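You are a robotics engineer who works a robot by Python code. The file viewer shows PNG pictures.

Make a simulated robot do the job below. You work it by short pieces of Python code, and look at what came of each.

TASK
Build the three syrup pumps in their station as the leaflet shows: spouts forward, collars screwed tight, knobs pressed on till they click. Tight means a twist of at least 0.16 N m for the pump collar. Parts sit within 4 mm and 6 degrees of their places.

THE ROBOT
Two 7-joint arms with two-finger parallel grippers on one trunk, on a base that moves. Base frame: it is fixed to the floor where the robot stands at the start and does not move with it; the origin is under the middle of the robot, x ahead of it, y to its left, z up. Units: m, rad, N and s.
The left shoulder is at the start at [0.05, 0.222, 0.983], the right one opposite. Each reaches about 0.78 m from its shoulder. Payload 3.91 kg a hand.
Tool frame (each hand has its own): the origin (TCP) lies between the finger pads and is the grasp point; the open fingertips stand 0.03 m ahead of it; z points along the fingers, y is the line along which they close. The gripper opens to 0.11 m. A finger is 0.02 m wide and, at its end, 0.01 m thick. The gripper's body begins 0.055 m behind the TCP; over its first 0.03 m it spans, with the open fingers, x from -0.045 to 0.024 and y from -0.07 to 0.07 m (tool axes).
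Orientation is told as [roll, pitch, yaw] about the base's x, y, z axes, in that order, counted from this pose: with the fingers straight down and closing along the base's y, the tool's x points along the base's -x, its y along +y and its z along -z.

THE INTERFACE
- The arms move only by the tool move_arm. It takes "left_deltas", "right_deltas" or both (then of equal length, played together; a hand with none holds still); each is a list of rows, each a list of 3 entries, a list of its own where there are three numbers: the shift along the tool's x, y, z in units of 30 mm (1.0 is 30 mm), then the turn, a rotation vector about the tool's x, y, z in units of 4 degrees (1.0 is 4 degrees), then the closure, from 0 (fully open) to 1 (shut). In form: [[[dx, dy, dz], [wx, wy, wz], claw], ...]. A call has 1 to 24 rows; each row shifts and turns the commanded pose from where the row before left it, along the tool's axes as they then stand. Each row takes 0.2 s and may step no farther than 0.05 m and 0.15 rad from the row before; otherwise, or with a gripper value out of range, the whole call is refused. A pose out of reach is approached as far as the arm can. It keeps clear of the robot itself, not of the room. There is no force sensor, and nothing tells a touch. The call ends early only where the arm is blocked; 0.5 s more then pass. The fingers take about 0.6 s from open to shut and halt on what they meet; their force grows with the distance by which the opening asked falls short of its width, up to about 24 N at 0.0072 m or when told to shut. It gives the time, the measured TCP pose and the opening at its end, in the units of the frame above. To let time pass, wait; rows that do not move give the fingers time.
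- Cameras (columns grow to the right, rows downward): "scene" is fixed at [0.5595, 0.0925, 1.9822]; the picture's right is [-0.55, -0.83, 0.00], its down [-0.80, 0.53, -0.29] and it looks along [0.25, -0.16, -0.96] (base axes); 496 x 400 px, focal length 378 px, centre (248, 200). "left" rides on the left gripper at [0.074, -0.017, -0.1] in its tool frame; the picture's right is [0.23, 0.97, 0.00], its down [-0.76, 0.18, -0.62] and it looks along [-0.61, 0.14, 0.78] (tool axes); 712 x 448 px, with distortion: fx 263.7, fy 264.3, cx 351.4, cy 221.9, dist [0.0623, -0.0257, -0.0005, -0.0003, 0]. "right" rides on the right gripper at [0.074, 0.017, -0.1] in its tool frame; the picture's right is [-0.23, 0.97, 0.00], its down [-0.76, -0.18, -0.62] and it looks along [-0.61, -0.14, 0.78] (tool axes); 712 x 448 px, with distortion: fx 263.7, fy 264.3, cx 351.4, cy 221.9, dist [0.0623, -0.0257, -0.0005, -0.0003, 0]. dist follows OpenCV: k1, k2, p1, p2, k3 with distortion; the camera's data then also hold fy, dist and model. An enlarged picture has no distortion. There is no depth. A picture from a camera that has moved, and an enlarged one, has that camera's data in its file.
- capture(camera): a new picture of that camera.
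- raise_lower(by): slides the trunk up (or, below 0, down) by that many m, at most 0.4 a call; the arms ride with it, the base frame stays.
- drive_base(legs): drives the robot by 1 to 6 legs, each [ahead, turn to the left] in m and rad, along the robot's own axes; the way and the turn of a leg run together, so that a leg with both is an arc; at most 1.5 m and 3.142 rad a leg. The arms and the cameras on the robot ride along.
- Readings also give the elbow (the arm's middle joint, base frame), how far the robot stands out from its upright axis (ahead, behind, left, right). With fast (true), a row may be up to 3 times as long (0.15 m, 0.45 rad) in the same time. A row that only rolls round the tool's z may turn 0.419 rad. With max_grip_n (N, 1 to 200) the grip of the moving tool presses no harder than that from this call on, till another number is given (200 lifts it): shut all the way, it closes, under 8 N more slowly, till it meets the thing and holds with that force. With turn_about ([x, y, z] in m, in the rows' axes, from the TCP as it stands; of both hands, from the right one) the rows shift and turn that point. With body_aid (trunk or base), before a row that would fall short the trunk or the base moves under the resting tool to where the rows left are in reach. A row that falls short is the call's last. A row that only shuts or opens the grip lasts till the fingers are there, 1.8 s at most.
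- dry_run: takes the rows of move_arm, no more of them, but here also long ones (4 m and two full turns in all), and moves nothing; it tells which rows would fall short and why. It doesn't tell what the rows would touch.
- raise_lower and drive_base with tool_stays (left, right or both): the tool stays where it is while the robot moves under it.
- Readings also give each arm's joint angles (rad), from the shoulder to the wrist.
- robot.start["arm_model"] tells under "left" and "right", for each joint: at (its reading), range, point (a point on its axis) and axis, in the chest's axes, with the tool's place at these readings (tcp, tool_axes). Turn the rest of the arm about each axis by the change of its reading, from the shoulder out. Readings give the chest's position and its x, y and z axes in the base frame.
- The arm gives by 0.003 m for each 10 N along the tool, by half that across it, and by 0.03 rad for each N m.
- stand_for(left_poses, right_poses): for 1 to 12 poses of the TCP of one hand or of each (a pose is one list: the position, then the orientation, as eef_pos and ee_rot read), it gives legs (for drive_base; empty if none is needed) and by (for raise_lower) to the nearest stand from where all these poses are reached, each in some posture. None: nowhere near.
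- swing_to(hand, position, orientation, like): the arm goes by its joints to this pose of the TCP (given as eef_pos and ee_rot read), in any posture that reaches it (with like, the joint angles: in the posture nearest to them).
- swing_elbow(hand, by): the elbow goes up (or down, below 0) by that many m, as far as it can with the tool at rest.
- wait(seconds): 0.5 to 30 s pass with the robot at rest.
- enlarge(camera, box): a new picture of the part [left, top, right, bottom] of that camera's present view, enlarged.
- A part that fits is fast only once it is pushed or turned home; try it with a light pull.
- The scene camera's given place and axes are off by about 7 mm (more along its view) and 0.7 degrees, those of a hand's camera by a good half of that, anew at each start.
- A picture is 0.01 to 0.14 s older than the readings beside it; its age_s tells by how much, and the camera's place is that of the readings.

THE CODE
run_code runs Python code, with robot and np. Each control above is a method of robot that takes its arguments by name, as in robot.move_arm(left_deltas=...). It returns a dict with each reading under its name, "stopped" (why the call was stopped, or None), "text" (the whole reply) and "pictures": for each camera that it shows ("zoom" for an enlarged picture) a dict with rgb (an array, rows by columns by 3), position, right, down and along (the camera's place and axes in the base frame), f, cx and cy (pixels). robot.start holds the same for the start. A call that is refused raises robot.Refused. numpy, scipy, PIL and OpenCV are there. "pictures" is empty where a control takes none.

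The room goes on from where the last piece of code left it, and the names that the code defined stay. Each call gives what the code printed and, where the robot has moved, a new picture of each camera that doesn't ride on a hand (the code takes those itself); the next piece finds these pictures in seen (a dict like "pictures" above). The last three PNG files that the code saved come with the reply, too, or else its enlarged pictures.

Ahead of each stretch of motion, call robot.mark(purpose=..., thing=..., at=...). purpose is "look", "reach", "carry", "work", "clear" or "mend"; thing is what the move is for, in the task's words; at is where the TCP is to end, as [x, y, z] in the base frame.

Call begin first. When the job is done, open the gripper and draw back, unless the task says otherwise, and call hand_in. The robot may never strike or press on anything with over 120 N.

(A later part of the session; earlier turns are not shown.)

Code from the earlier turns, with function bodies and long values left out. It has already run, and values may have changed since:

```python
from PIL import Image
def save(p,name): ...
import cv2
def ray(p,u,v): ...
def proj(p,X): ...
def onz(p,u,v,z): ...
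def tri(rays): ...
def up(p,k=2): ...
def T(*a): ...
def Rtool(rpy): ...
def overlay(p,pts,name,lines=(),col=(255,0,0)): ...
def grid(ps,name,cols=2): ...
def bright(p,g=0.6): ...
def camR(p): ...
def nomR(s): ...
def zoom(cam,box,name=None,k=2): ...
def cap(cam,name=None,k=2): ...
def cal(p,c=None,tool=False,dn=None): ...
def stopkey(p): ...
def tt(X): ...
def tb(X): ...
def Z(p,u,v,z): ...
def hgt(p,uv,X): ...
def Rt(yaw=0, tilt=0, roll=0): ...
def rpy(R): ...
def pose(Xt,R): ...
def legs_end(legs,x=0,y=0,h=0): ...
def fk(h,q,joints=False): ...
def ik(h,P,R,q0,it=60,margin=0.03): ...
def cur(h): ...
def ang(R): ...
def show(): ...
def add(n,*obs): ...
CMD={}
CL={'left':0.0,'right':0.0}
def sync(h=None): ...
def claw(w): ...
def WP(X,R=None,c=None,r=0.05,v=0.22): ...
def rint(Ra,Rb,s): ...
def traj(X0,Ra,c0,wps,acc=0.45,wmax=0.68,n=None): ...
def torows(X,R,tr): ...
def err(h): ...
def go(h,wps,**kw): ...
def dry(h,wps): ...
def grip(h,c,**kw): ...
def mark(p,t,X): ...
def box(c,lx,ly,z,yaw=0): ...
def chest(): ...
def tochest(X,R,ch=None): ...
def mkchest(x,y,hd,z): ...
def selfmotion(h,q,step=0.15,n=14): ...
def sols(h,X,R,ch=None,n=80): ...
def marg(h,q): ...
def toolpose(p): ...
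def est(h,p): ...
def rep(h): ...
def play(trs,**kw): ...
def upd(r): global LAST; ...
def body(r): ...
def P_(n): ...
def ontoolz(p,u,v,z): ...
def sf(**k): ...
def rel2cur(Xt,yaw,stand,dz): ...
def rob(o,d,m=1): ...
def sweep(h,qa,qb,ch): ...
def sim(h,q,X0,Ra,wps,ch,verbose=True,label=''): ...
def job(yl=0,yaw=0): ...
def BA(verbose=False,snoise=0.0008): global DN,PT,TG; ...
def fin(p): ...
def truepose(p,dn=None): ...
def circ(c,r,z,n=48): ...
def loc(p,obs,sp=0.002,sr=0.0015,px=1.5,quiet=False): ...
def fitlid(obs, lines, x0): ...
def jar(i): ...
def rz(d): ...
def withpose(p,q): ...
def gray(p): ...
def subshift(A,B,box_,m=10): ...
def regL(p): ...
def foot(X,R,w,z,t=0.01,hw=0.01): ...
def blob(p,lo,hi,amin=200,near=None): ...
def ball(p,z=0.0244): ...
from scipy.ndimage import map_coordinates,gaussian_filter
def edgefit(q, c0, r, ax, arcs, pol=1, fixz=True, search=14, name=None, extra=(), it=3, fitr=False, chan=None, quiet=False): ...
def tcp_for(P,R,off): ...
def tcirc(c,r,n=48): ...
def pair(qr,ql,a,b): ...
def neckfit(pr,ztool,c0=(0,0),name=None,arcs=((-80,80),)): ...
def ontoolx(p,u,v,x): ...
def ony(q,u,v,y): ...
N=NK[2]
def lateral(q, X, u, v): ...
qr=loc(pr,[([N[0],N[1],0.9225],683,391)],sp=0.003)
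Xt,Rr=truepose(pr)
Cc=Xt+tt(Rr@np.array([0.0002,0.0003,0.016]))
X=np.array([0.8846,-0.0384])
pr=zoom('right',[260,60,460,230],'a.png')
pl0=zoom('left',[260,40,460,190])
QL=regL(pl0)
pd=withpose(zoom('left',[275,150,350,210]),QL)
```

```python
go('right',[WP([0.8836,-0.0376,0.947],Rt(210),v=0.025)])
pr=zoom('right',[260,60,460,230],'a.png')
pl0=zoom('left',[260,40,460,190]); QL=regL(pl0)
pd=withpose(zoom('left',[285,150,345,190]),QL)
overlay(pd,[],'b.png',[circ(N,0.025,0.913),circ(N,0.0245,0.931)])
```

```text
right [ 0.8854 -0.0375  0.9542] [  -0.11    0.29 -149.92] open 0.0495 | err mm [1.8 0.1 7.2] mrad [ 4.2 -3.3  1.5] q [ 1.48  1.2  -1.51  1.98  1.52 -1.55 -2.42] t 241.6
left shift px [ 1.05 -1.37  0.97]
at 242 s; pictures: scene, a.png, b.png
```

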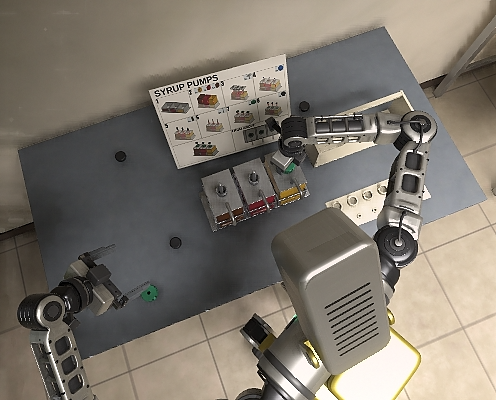

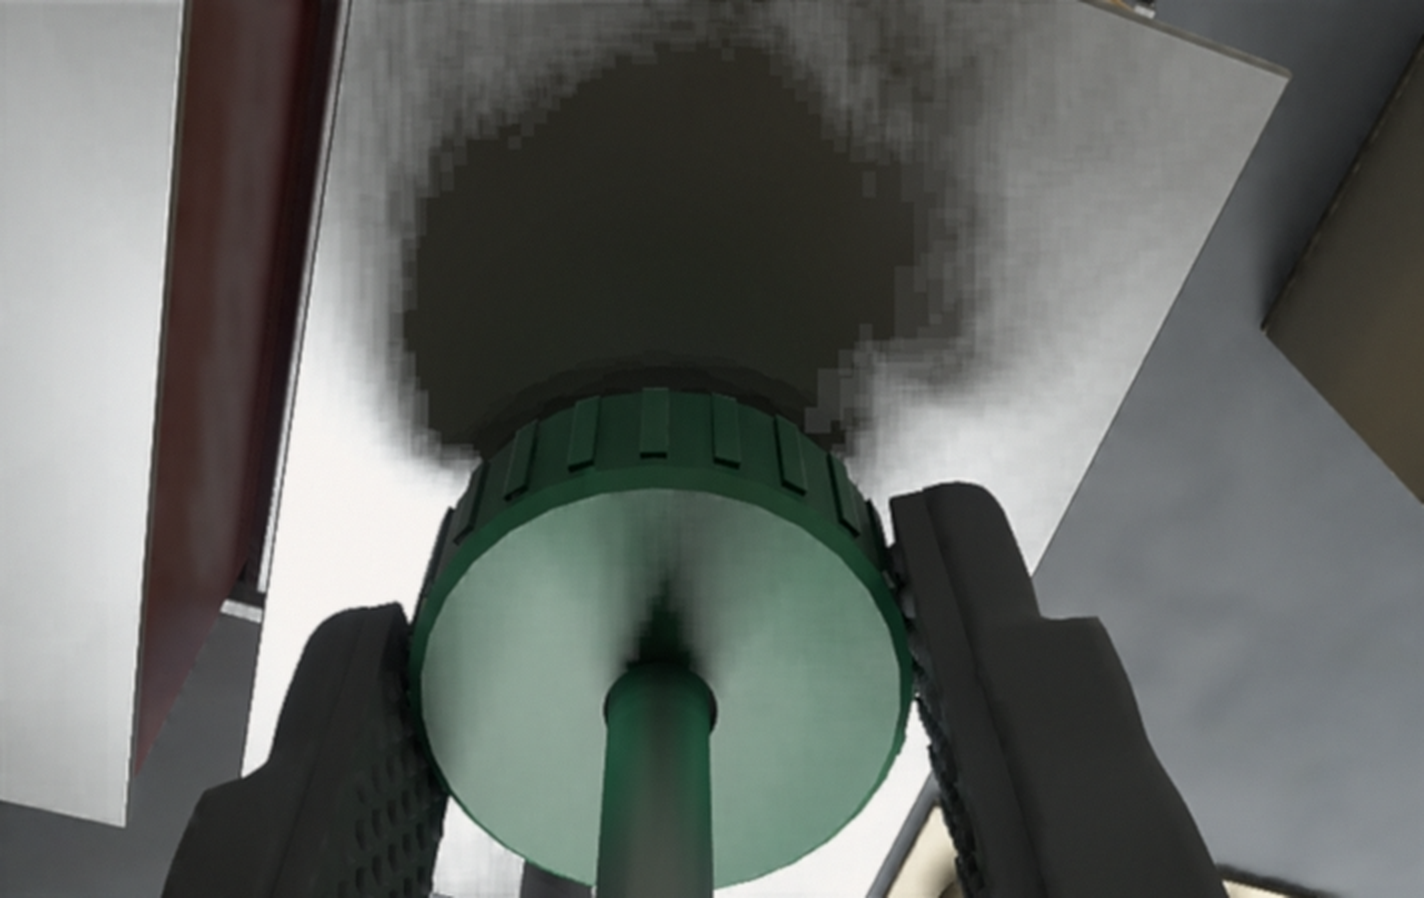

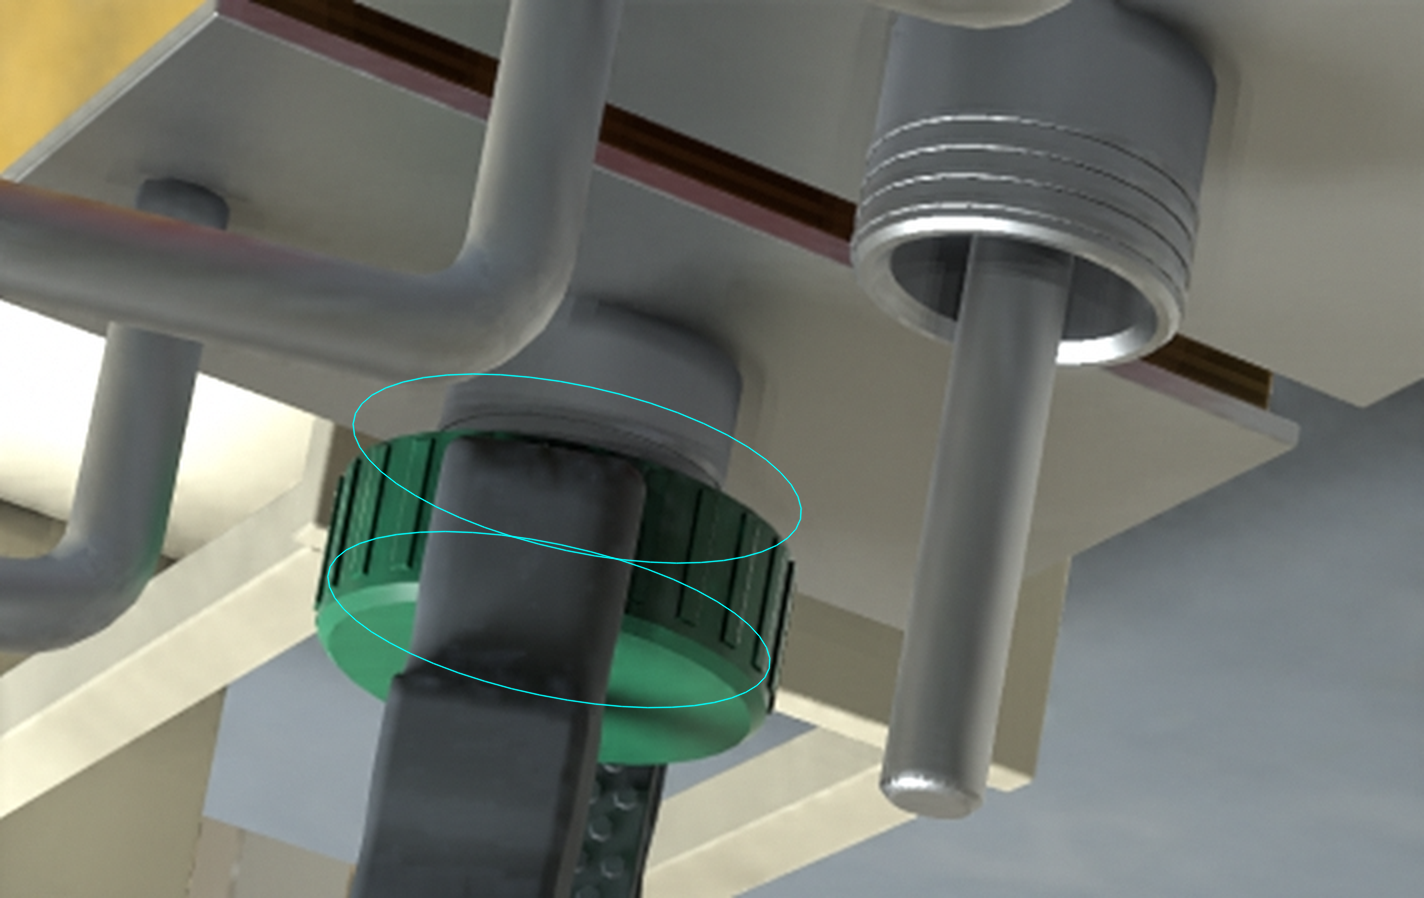

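```python
def spin(A,y0,y1,z0,z1,c,step=0.14,off=(0,0,0),ease=2,X0=None):
    # poses about the upright axis through A; short ramps at both ends
    tot=np.radians(abs(y1-y0)); ramp=[(i+1)/(ease+1) for i in range(ease)]
    n=max(0,int(np.ceil(tot/step-2*sum(ramp)))); wts=np.array(ramp+[1]*n+ramp[::-1]); s=np.cumsum(wts)/wts.sum(); out=[]
    for k,a in enumerate(s):
        R=Rt(y0+(y1-y0)*a); X=tcp_for([A[0],A[1],z0+(z1-z0)*a],R,off)
        if X0 is not None and k<2: X=X+(np.array(X0)-tcp_for([A[0],A[1],z0],Rt(y0),off))*(1-(k+1)/3)
        out.append(dict(X=X,R=R,c=c))
    return out
A3=np.array([0.8833,-0.0373])
mark('work','pump collar 1',[A3[0],A3[1],0.94])
tr=spin(A3,210,-90,0.9508,0.9483,1.0,X0=CMD['right'][0]); print(len(tr))
play({'right':tr})
pr=zoom('right',[260,60,460,230],'a.png')
pl0=zoom('left',[260,40,460,190]); QL=regL(pl0)
pd=withpose(zoom('left',[285,150,345,190]),QL)
overlay(pd,[],'b.png',[circ(N,0.025,0.917),circ(N,0.0245,0.935)])
```

```text
40
right [ 0.8839 -0.0364  0.949 ] [ -0.17  -0.06 -89.47] open 0.0495 | err mm [0.6 0.9 0.7] mrad [-1.   3.   9.2] q [ 1.34  1.18 -1.38  1.98  1.48 -1.58  2.81] t 250.2
left shift px [ 1.42 -0.77  0.98]
at 250 s; pictures: scene, a.png, b.png
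```

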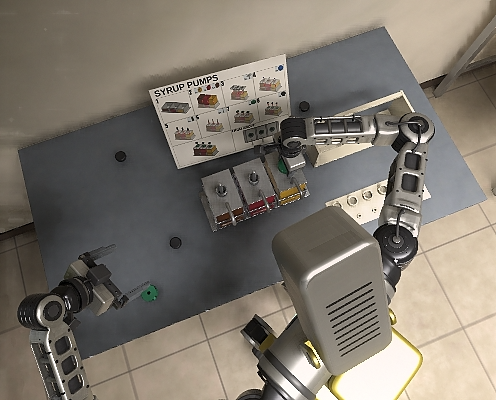

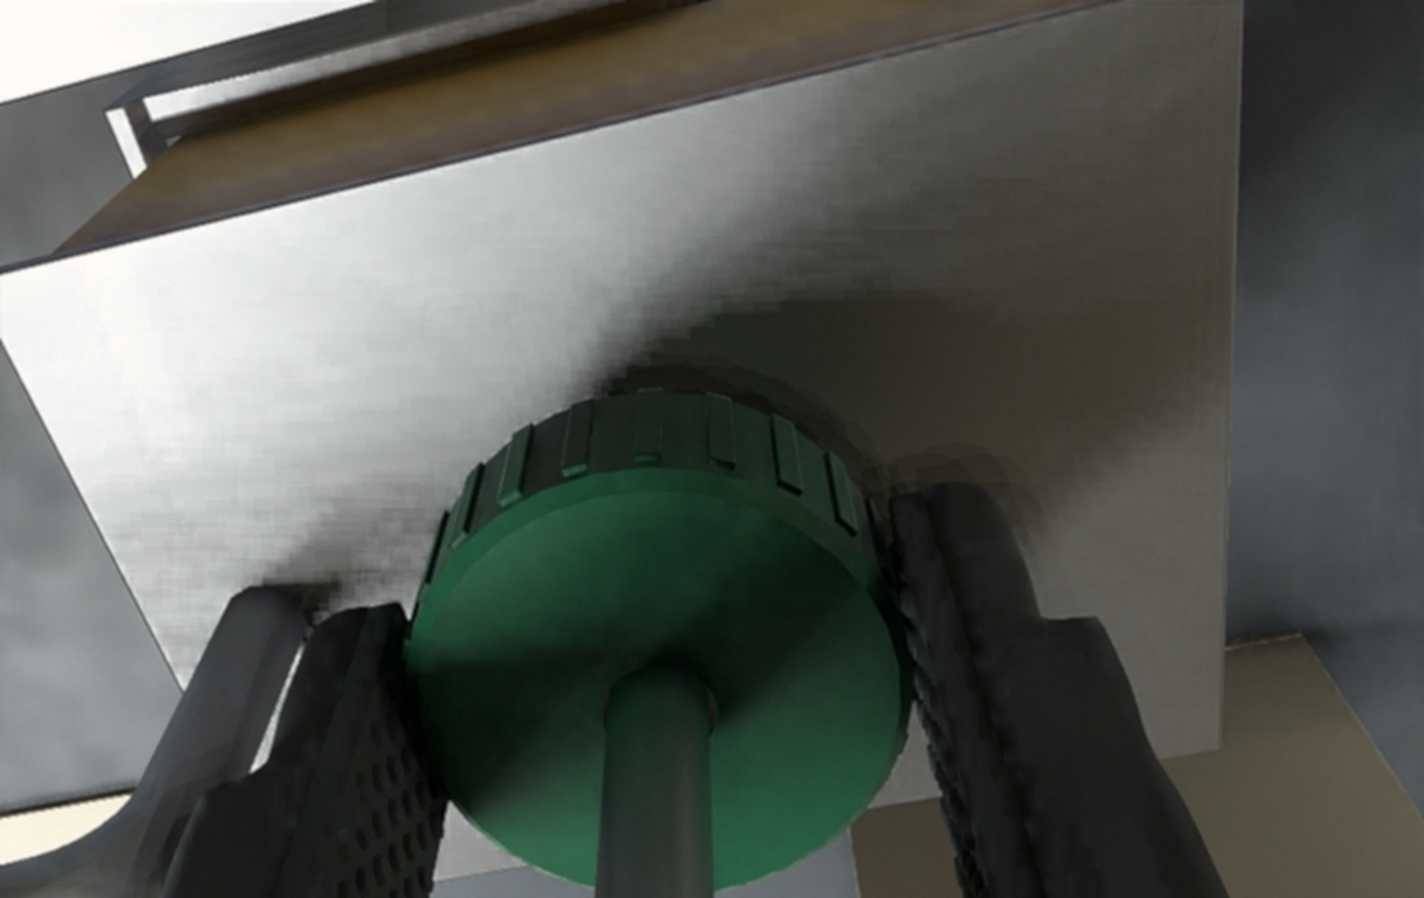

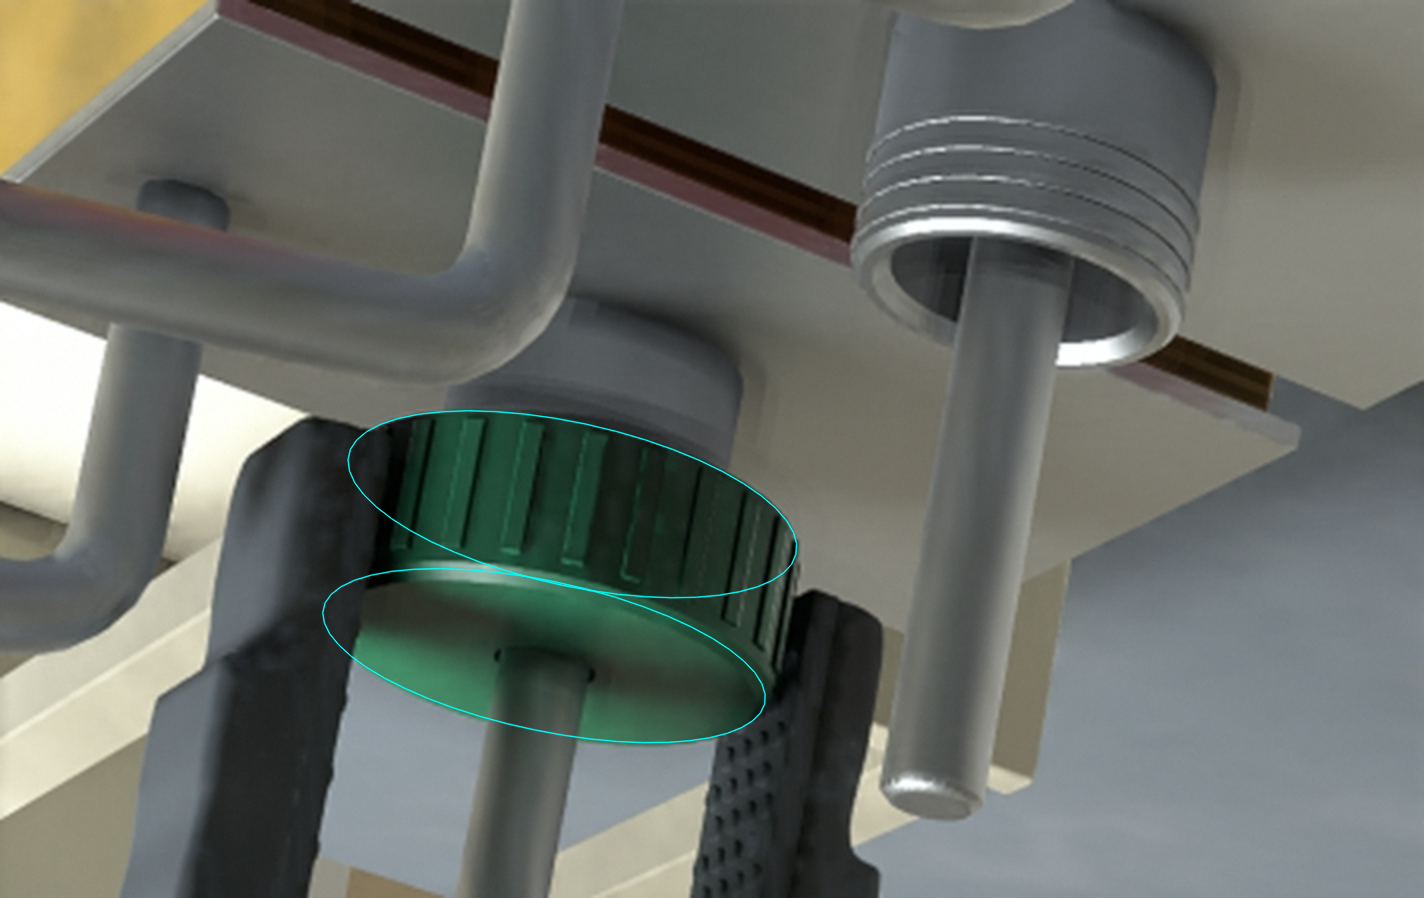

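```python
def springback(h,p0,p1,mask=None,name=None):
    # tool motion between two pictures of one hand camera, from features of the room (depth taken from the table/lid planes)
    g0=cv2.createCLAHE(2.0,(8,8)).apply(np.clip(gray(p0),0,255).astype('uint8')); g1=cv2.createCLAHE(2.0,(8,8)).apply(np.clip(gray(p1),0,255).astype('uint8'))
    m=np.zeros(g0.shape,'uint8'); m[:]=255
    if mask is not None: m=mask
    f=cv2.goodFeaturesToTrack(cv2.GaussianBlur(g0,(0,0),1.5),150,0.02,15,mask=m,blockSize=9)
    f1,st,er=cv2.calcOpticalFlowPyrLK(g0,g1,f,None,winSize=(31,31),maxLevel=3)
    a=f[st[:,0]==1,0]; b=f1[st[:,0]==1,0]
    if name:
        im=np.array(p0['rgb']).astype('uint8').copy()
        for x,y in zip(a,b): cv2.arrowedLine(im,tuple(int(t) for t in x),tuple(int(t) for t in x+10*(y-x)),(255,0,0),1)
        Image.fromarray(im).save(name)
    return a,b
w0=cap('right','a.png'); e0=err('right'); l0=zoom('left',[275,160,350,225])
grip('right',claw(0.0565))
w1=cap('right'); e1=err('right'); l1=zoom('left',[275,160,350,225],'c.png')
m=np.zeros(w0['rgb'].shape[:2],'uint8'); m[:430,:]=255; m[170:,520:920]=0
fa,fb=springback('right',w0,w1,m,'b.png')
print(e0,e1)
```

```text
right [ 0.8839 -0.0368  0.9476] [ -0.06   0.23 -89.99] open 0.0568 | err mm [ 0.6  0.5 -0.7] mrad [4.  1.  0.3] q [ 1.33  1.18 -1.38  1.98  1.48 -1.57  2.82] t 251.1
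(array([0.6173, 0.8505, 0.7   ]), array([-1.0139,  2.9954,  9.2499])) (array([ 0.5822,  0.5362, -0.7   ]), array([3.9999, 1.0005, 0.2534]))
at 251 s; pictures: scene, a.png, c.png, b.png
```

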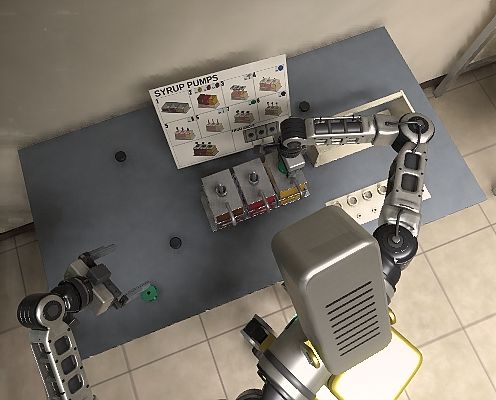

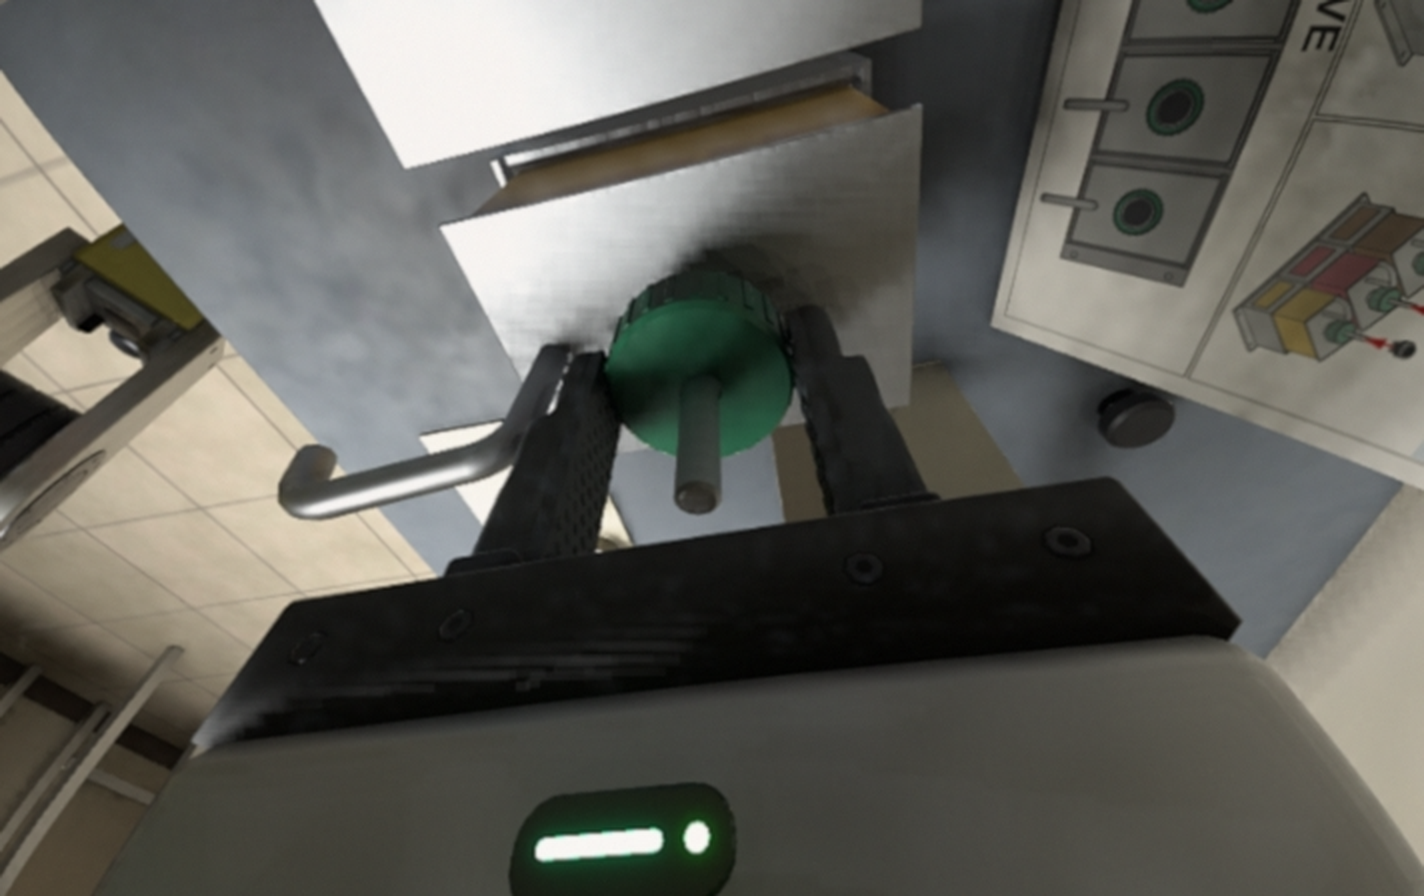

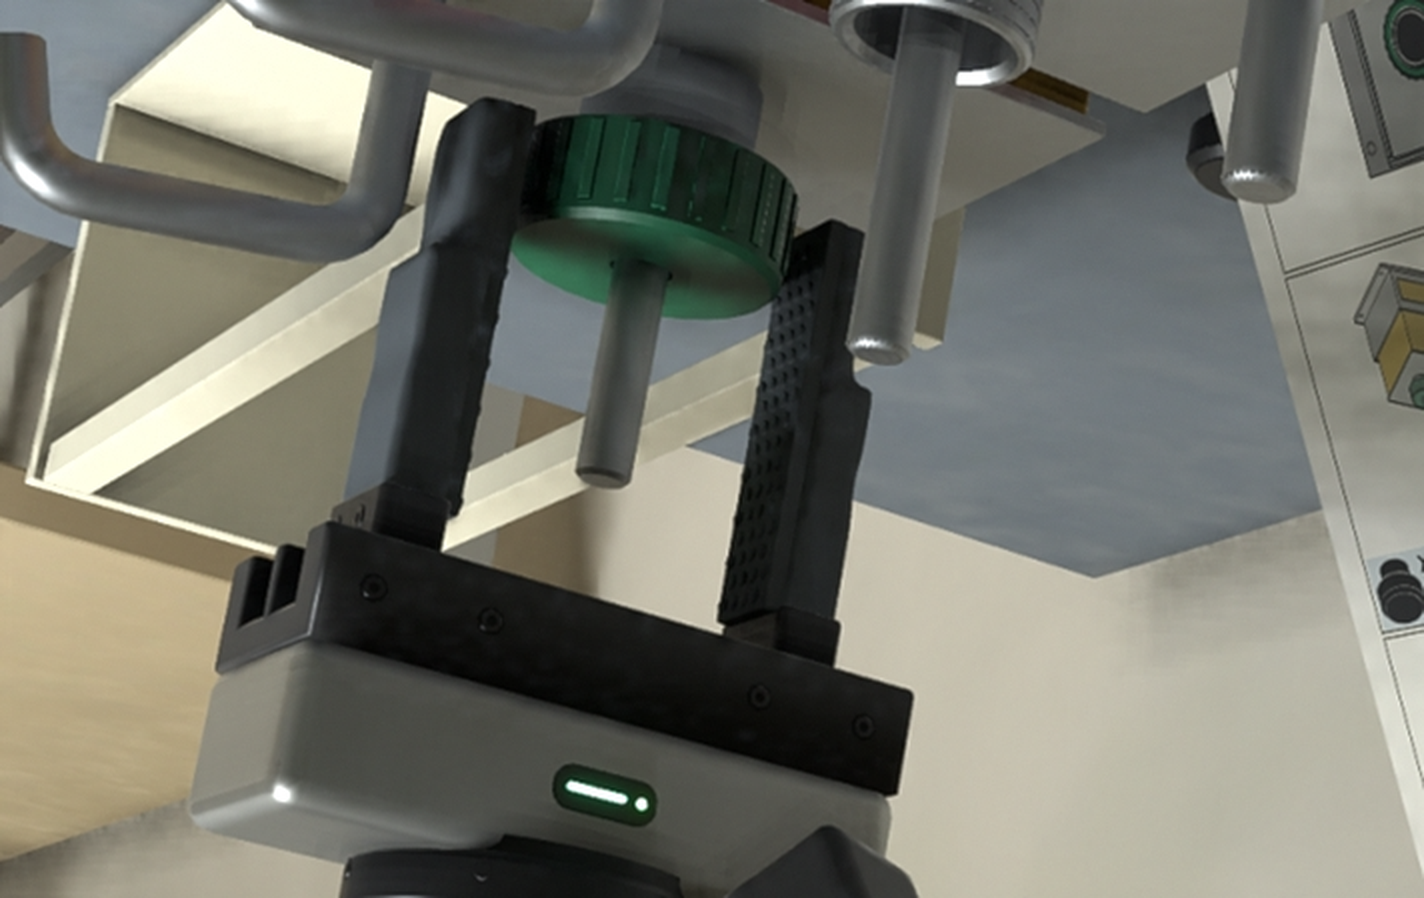

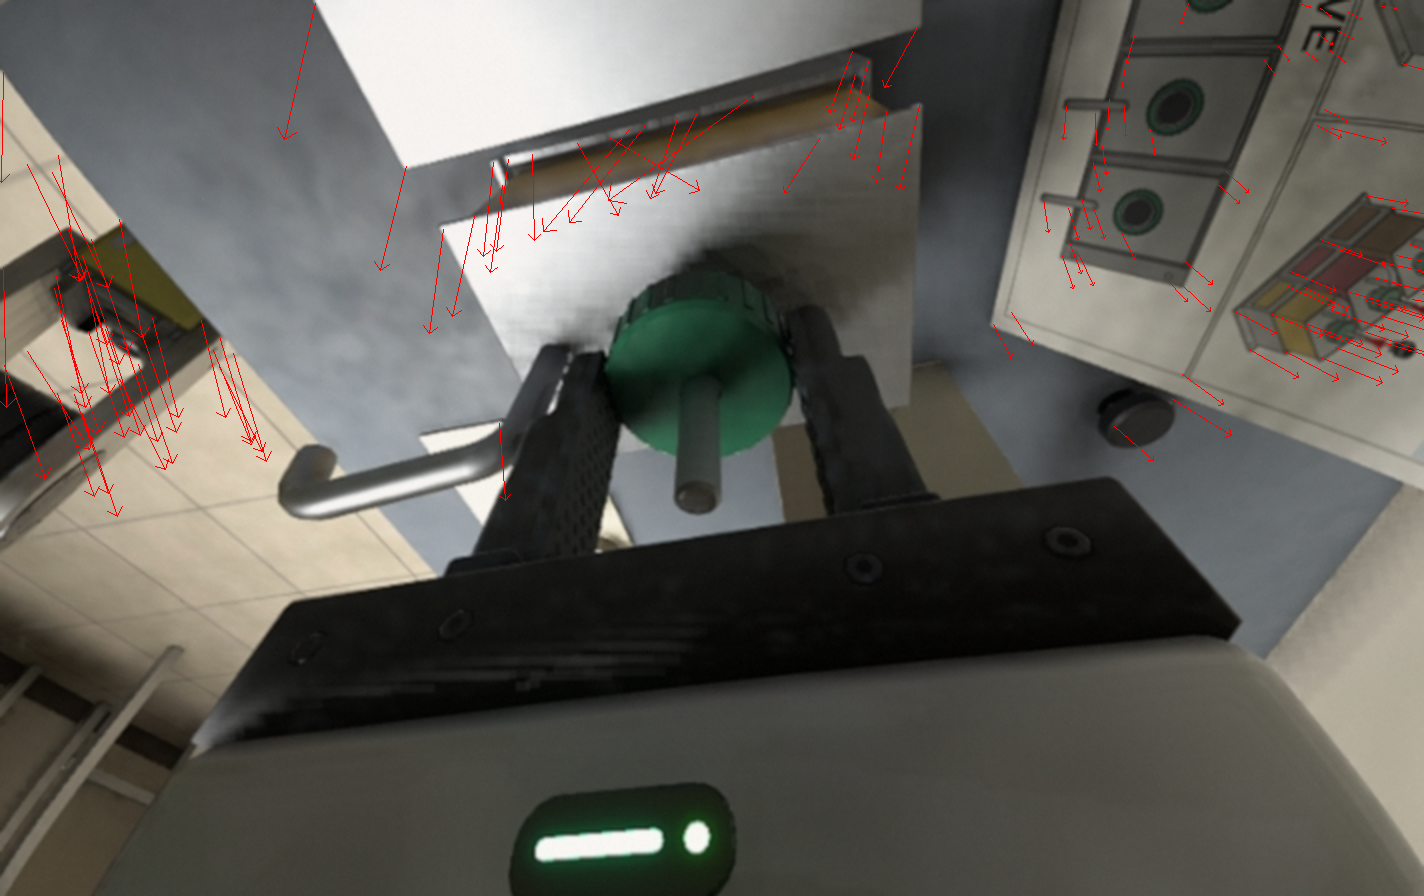

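```python
pr2=zoom('right',[310,135,390,235])
g=np.array(pr2['rgb']).astype(np.float32)[...,1]; hp=gaussian_filter(g,3)/gaussian_filter(g,25)
Image.fromarray(np.clip((hp-1)*1500+128,0,255).astype('uint8')).save('a.png')
pz=zoom('left',[405,115,455,155],'b.png'); im=Image.open('b.png').rotate(180); im.save('b.png')
pz=zoom('right',[610,90,712,190],'c.png')
```

```text
at 251 s; pictures: a.png, b.png, c.png
```

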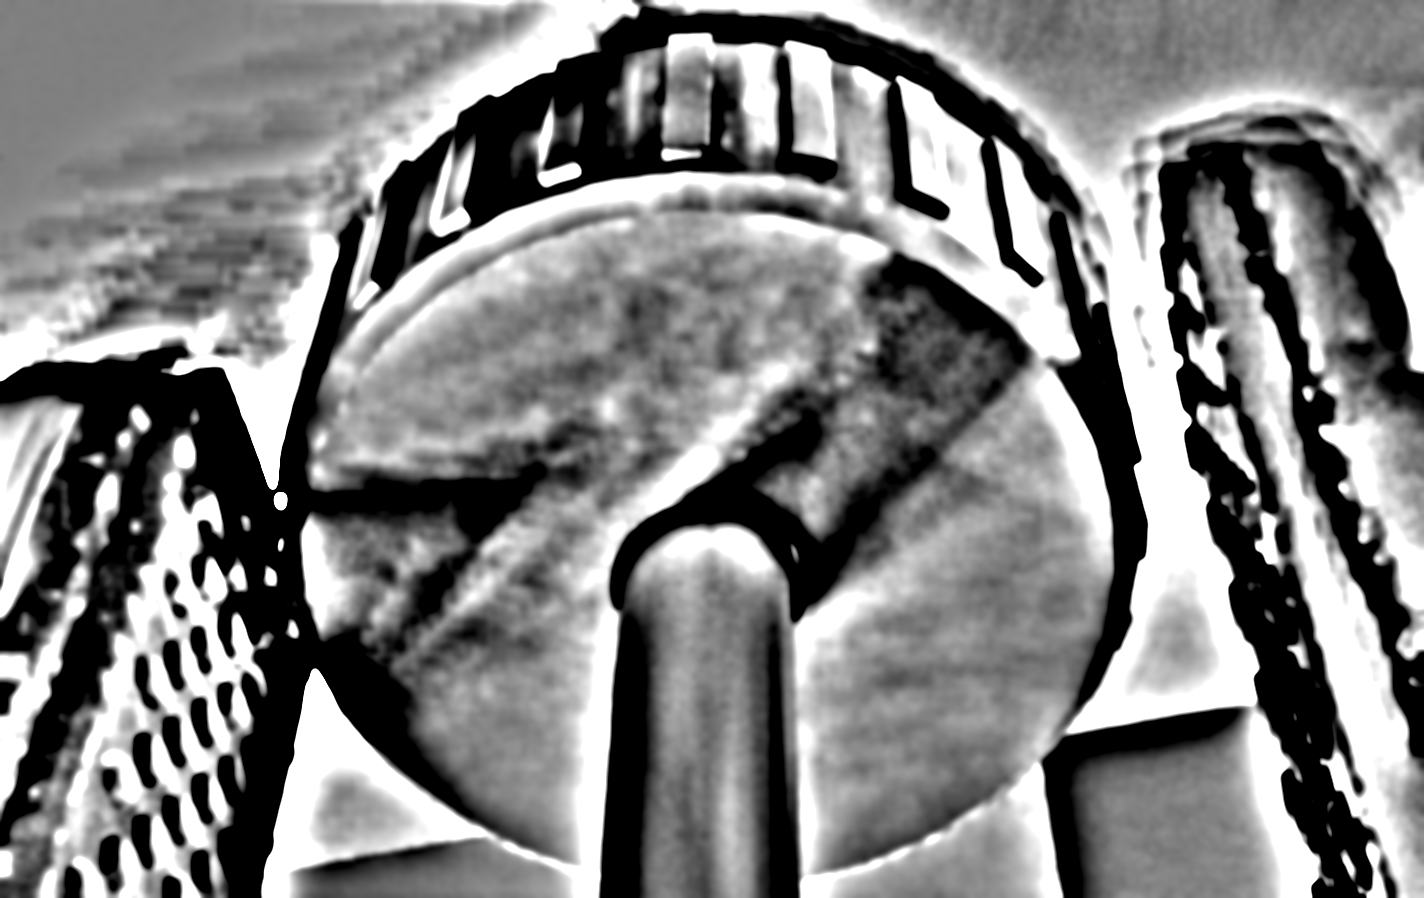

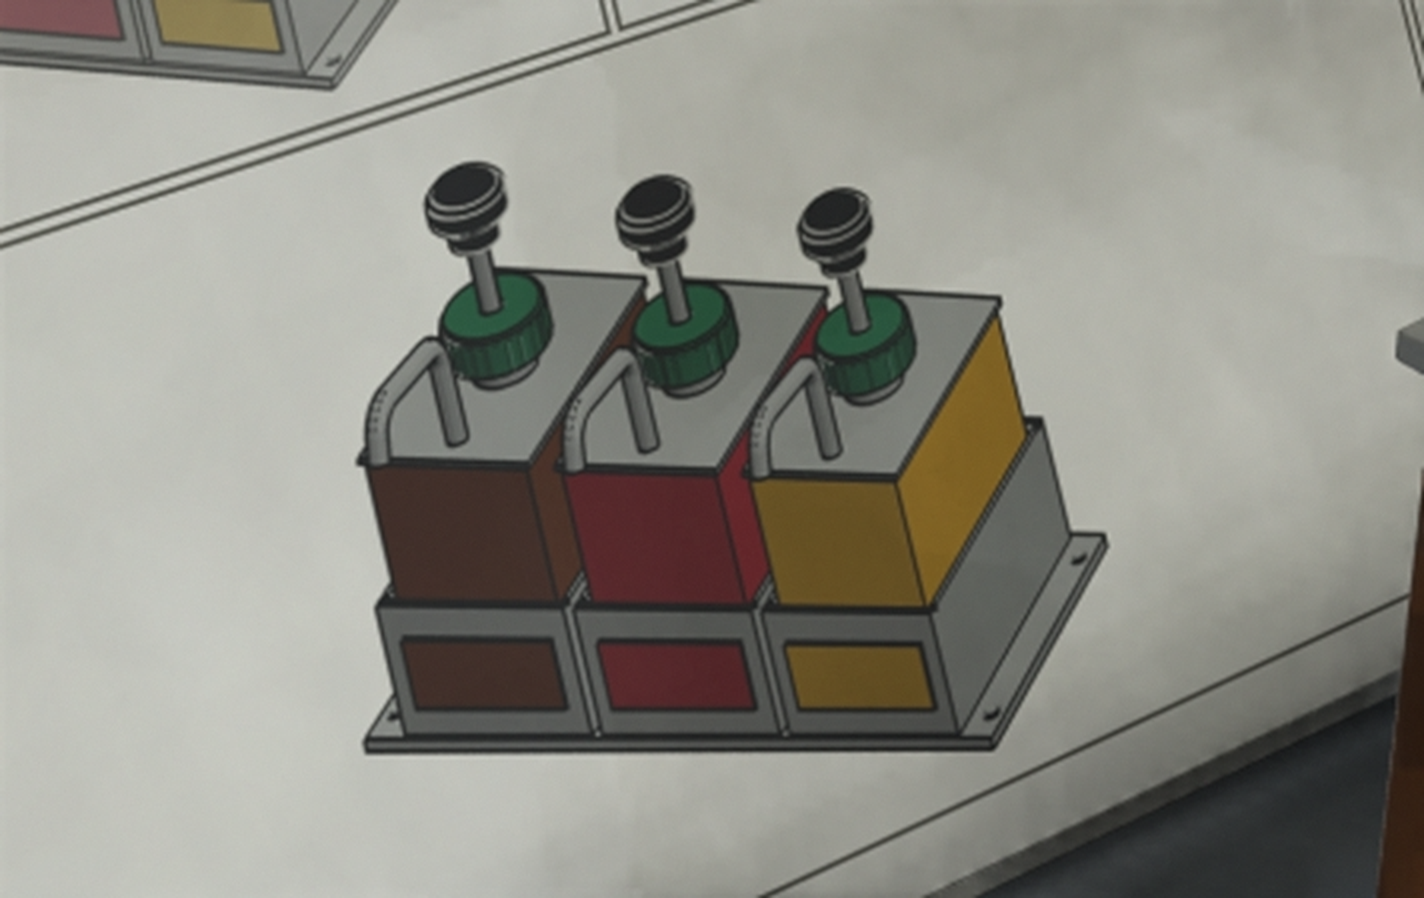

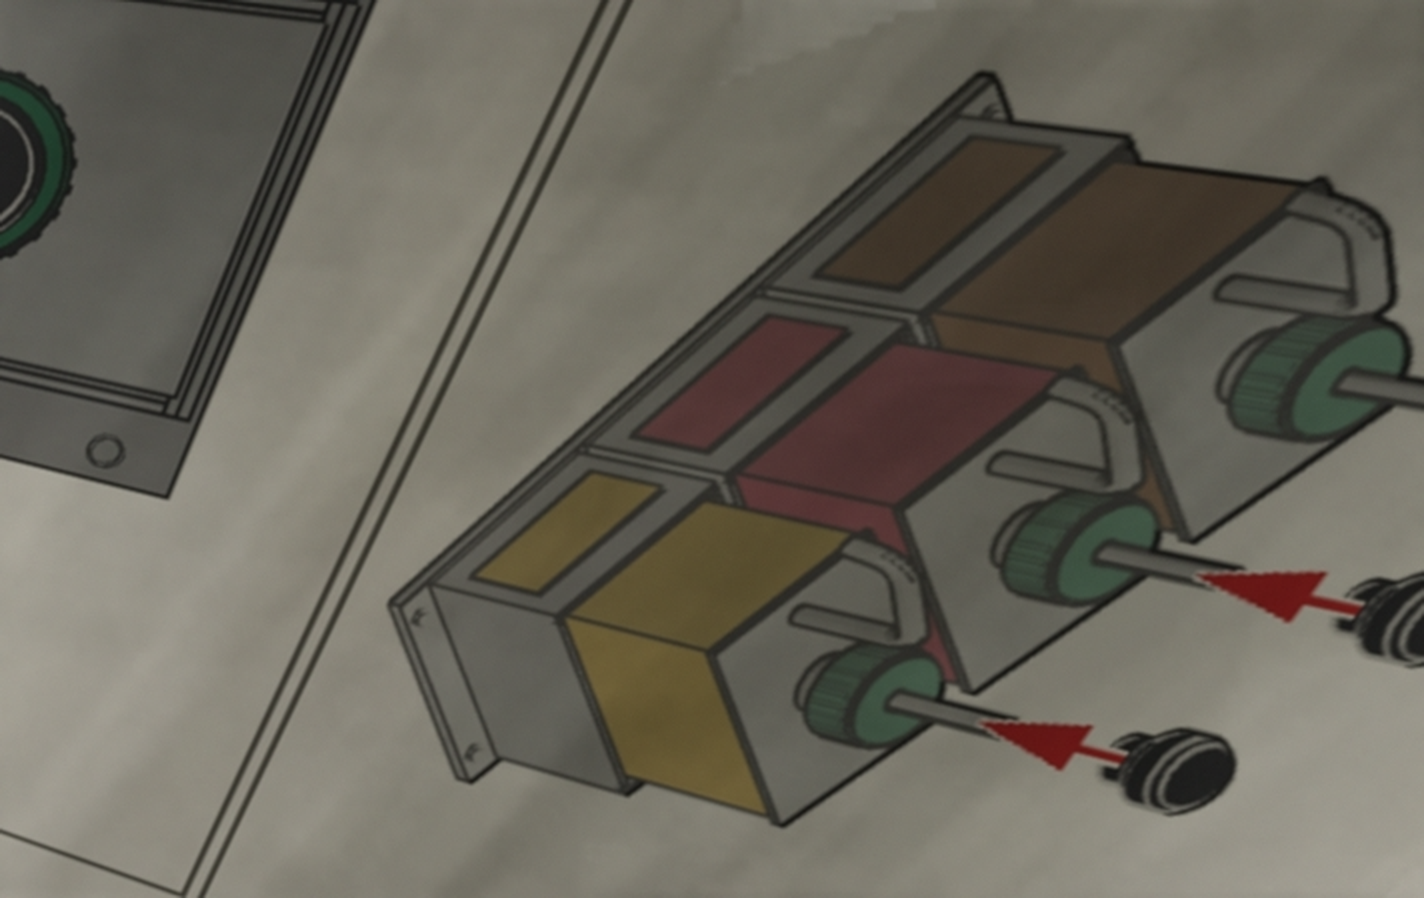

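```python
def back(h,y0,y1):
    X=CMD[h][0]; return play({h:[dict(X=X.copy(),R=s['R'],c=CL[h]) for s in spin(X,y0,y1,X[2],X[2],CL[h],step=0.40,ease=1)]})
back('right',-90,232)
grip('right',1.0,max_grip_n=8)
pa=zoom('right',[260,60,460,230],'a.png')
play({'right':spin(A3,232,195,0.9483,0.9478,1.0,ease=1)})
pb=zoom('right',[260,60,460,230],'b.png')
pl0=zoom('left',[260,40,460,190]); QL=regL(pl0)
pd=withpose(zoom('left',[285,150,345,190]),QL)
overlay(pd,[],'c.png',[circ(N,0.025,0.917),circ(N,0.0245,0.935)])
```

```text
right [ 0.8843 -0.0358  0.9472] [  -0.06   -0.23 -127.46] open 0.0568 | err mm [ 1.   1.5 -1.1] mrad [-2.6  3.2  9.5] q [ 1.4   1.19 -1.46  1.98  1.5  -1.56 -2.81] t 254.7
right [ 0.8845 -0.036   0.9472] [  -0.06   -0.23 -127.69] open 0.0489 | err mm [ 1.2  1.3 -1.1] mrad [-2.5  3.2  5.5] q [ 1.4   1.19 -1.46  1.98  1.5  -1.56 -2.8 ] t 255.6
right [ 0.8845 -0.0362  0.947 ] [   0.06   -0.23 -164.64] open 0.0489 | err mm [ 1.2  1.1 -0.8] mrad [-2.   3.6  6.3] q [ 1.39  1.18 -1.46  1.98  1.49 -1.55 -2.16] t 257.1
left shift px [ 0.76 -0.86  0.98]
at 257 s; pictures: scene, a.png, b.png, c.png
```

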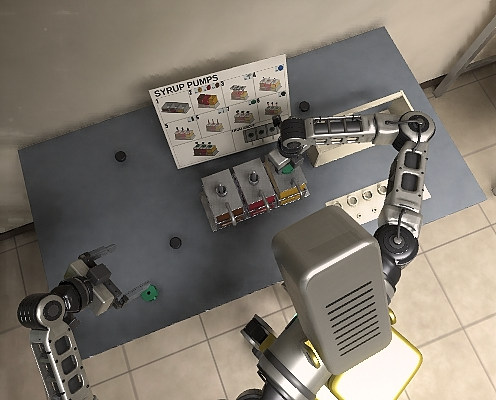

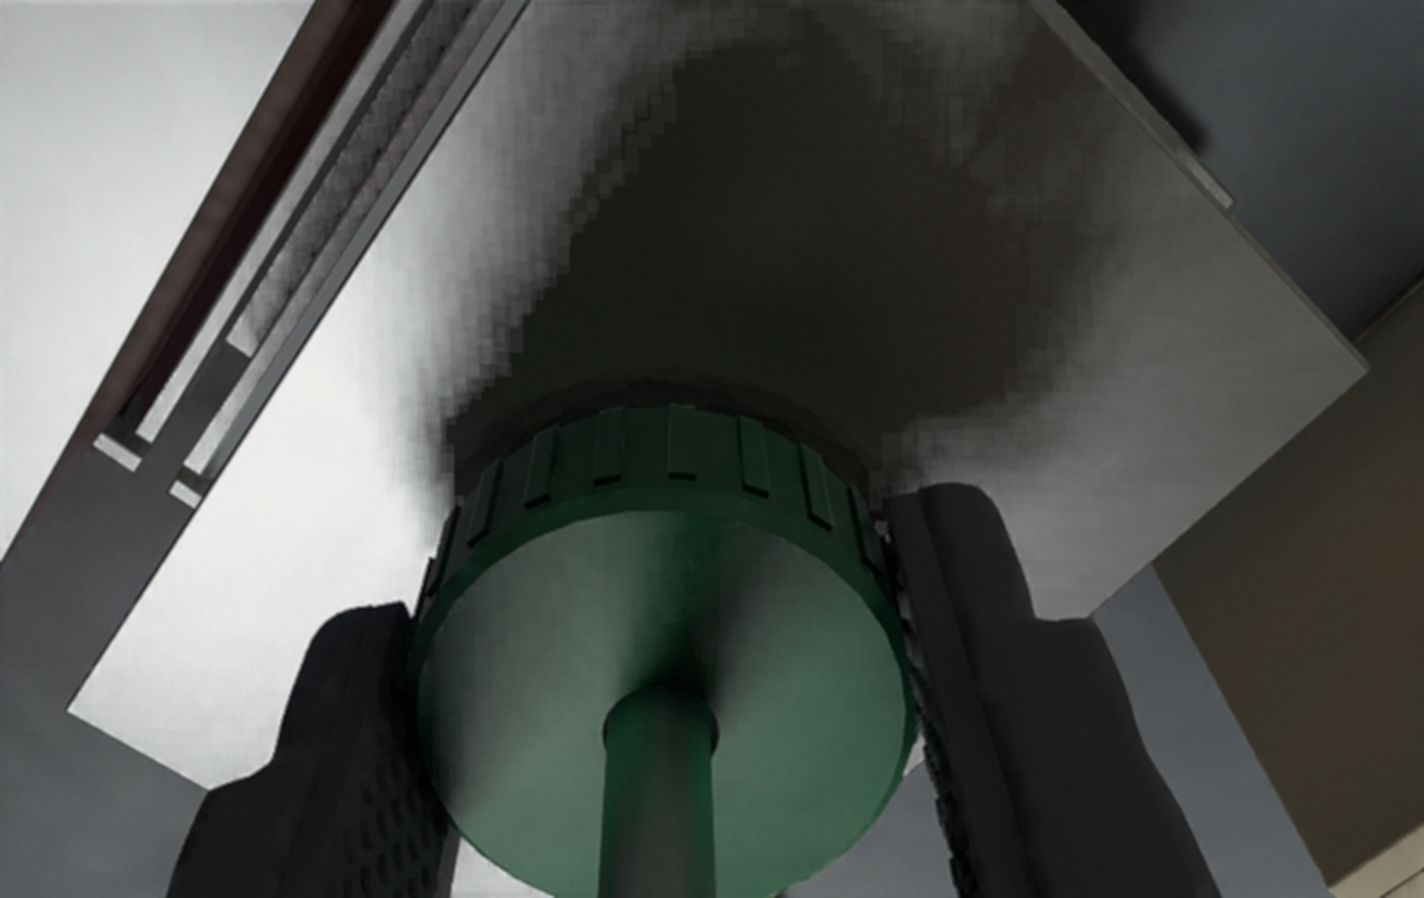

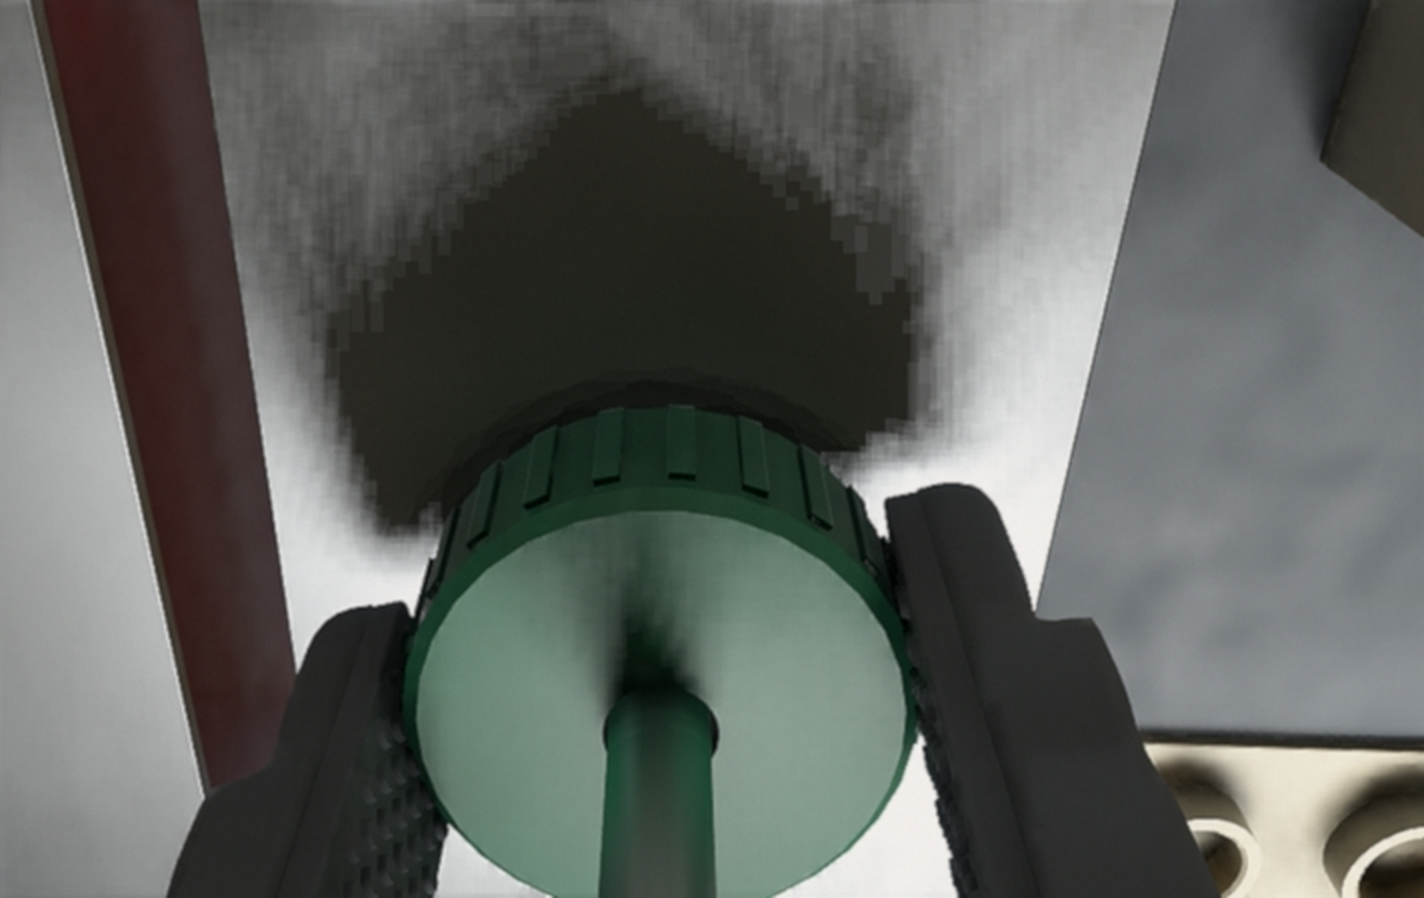

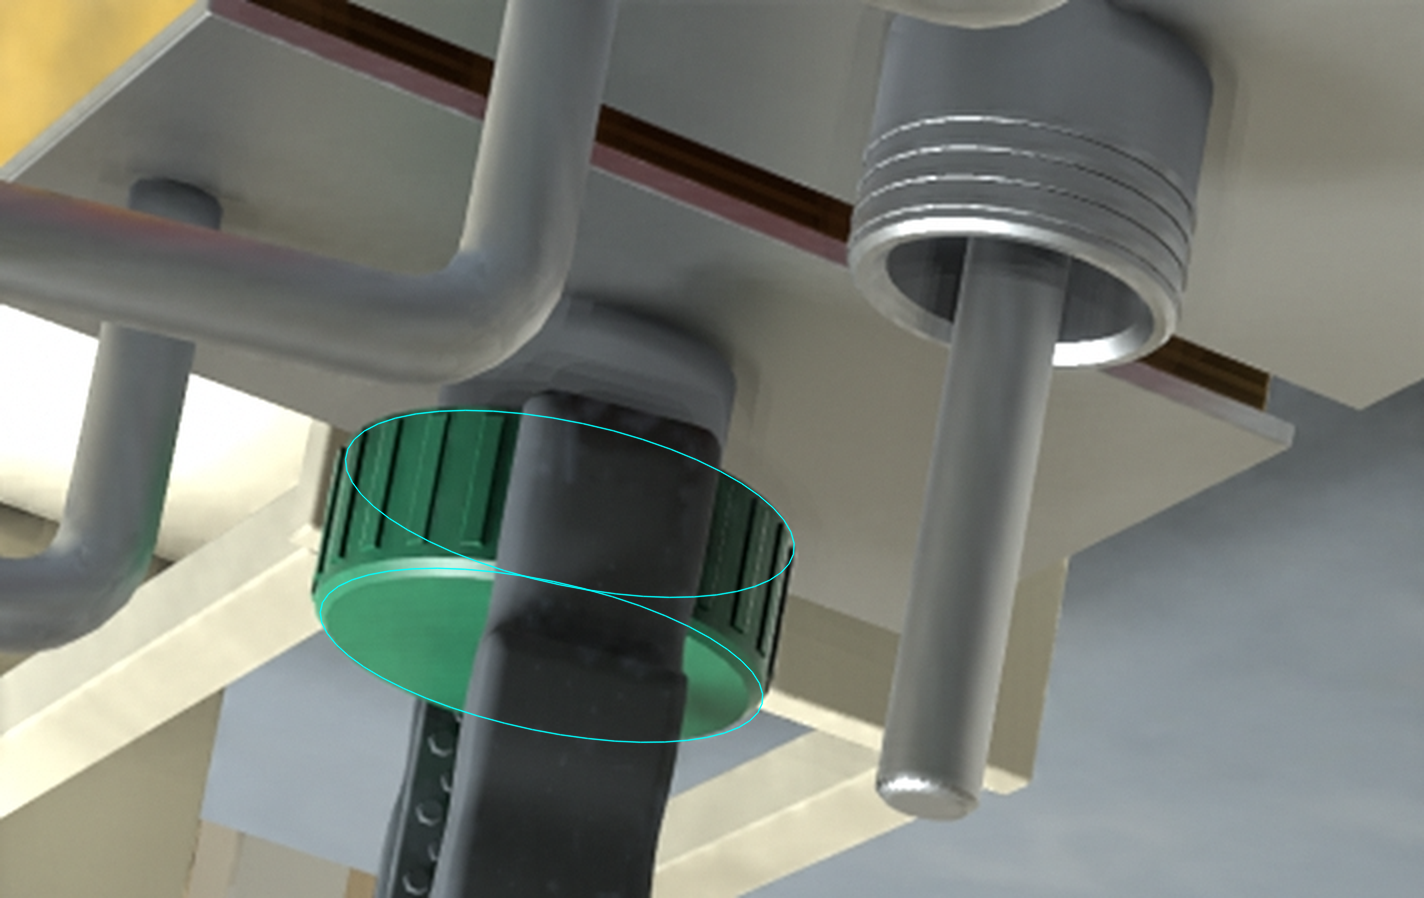

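```python
try:
    play({'right':spin(A3,195,-92,0.9478,0.9453,1.0,step=0.26)})
except robot.Refused as e:
    print('refused:',e)
    play({'right':spin(A3,195,-92,0.9478,0.9453,1.0,step=0.146)})
pb=zoom('right',[260,60,460,230],'b.png')
pl0=zoom('left',[260,40,460,190]); QL=regL(pl0)
pd=withpose(zoom('left',[285,150,345,190]),QL)
overlay(pd,[],'c.png',[circ(N,0.025,0.9143),circ(N,0.0245,0.9323)])
```

```text
right [ 0.8837 -0.0369  0.9448] [  0.11   0.17 -91.99] open 0.0482 | err mm [ 0.4  0.4 -0.5] mrad [ 2.9 -2.1  0.2] q [ 1.29  1.18 -1.36  1.98  1.46 -1.57  2.85] t 261.9
left shift px [0.23 0.01 0.98]
at 262 s; pictures: scene, b.png, c.png
```

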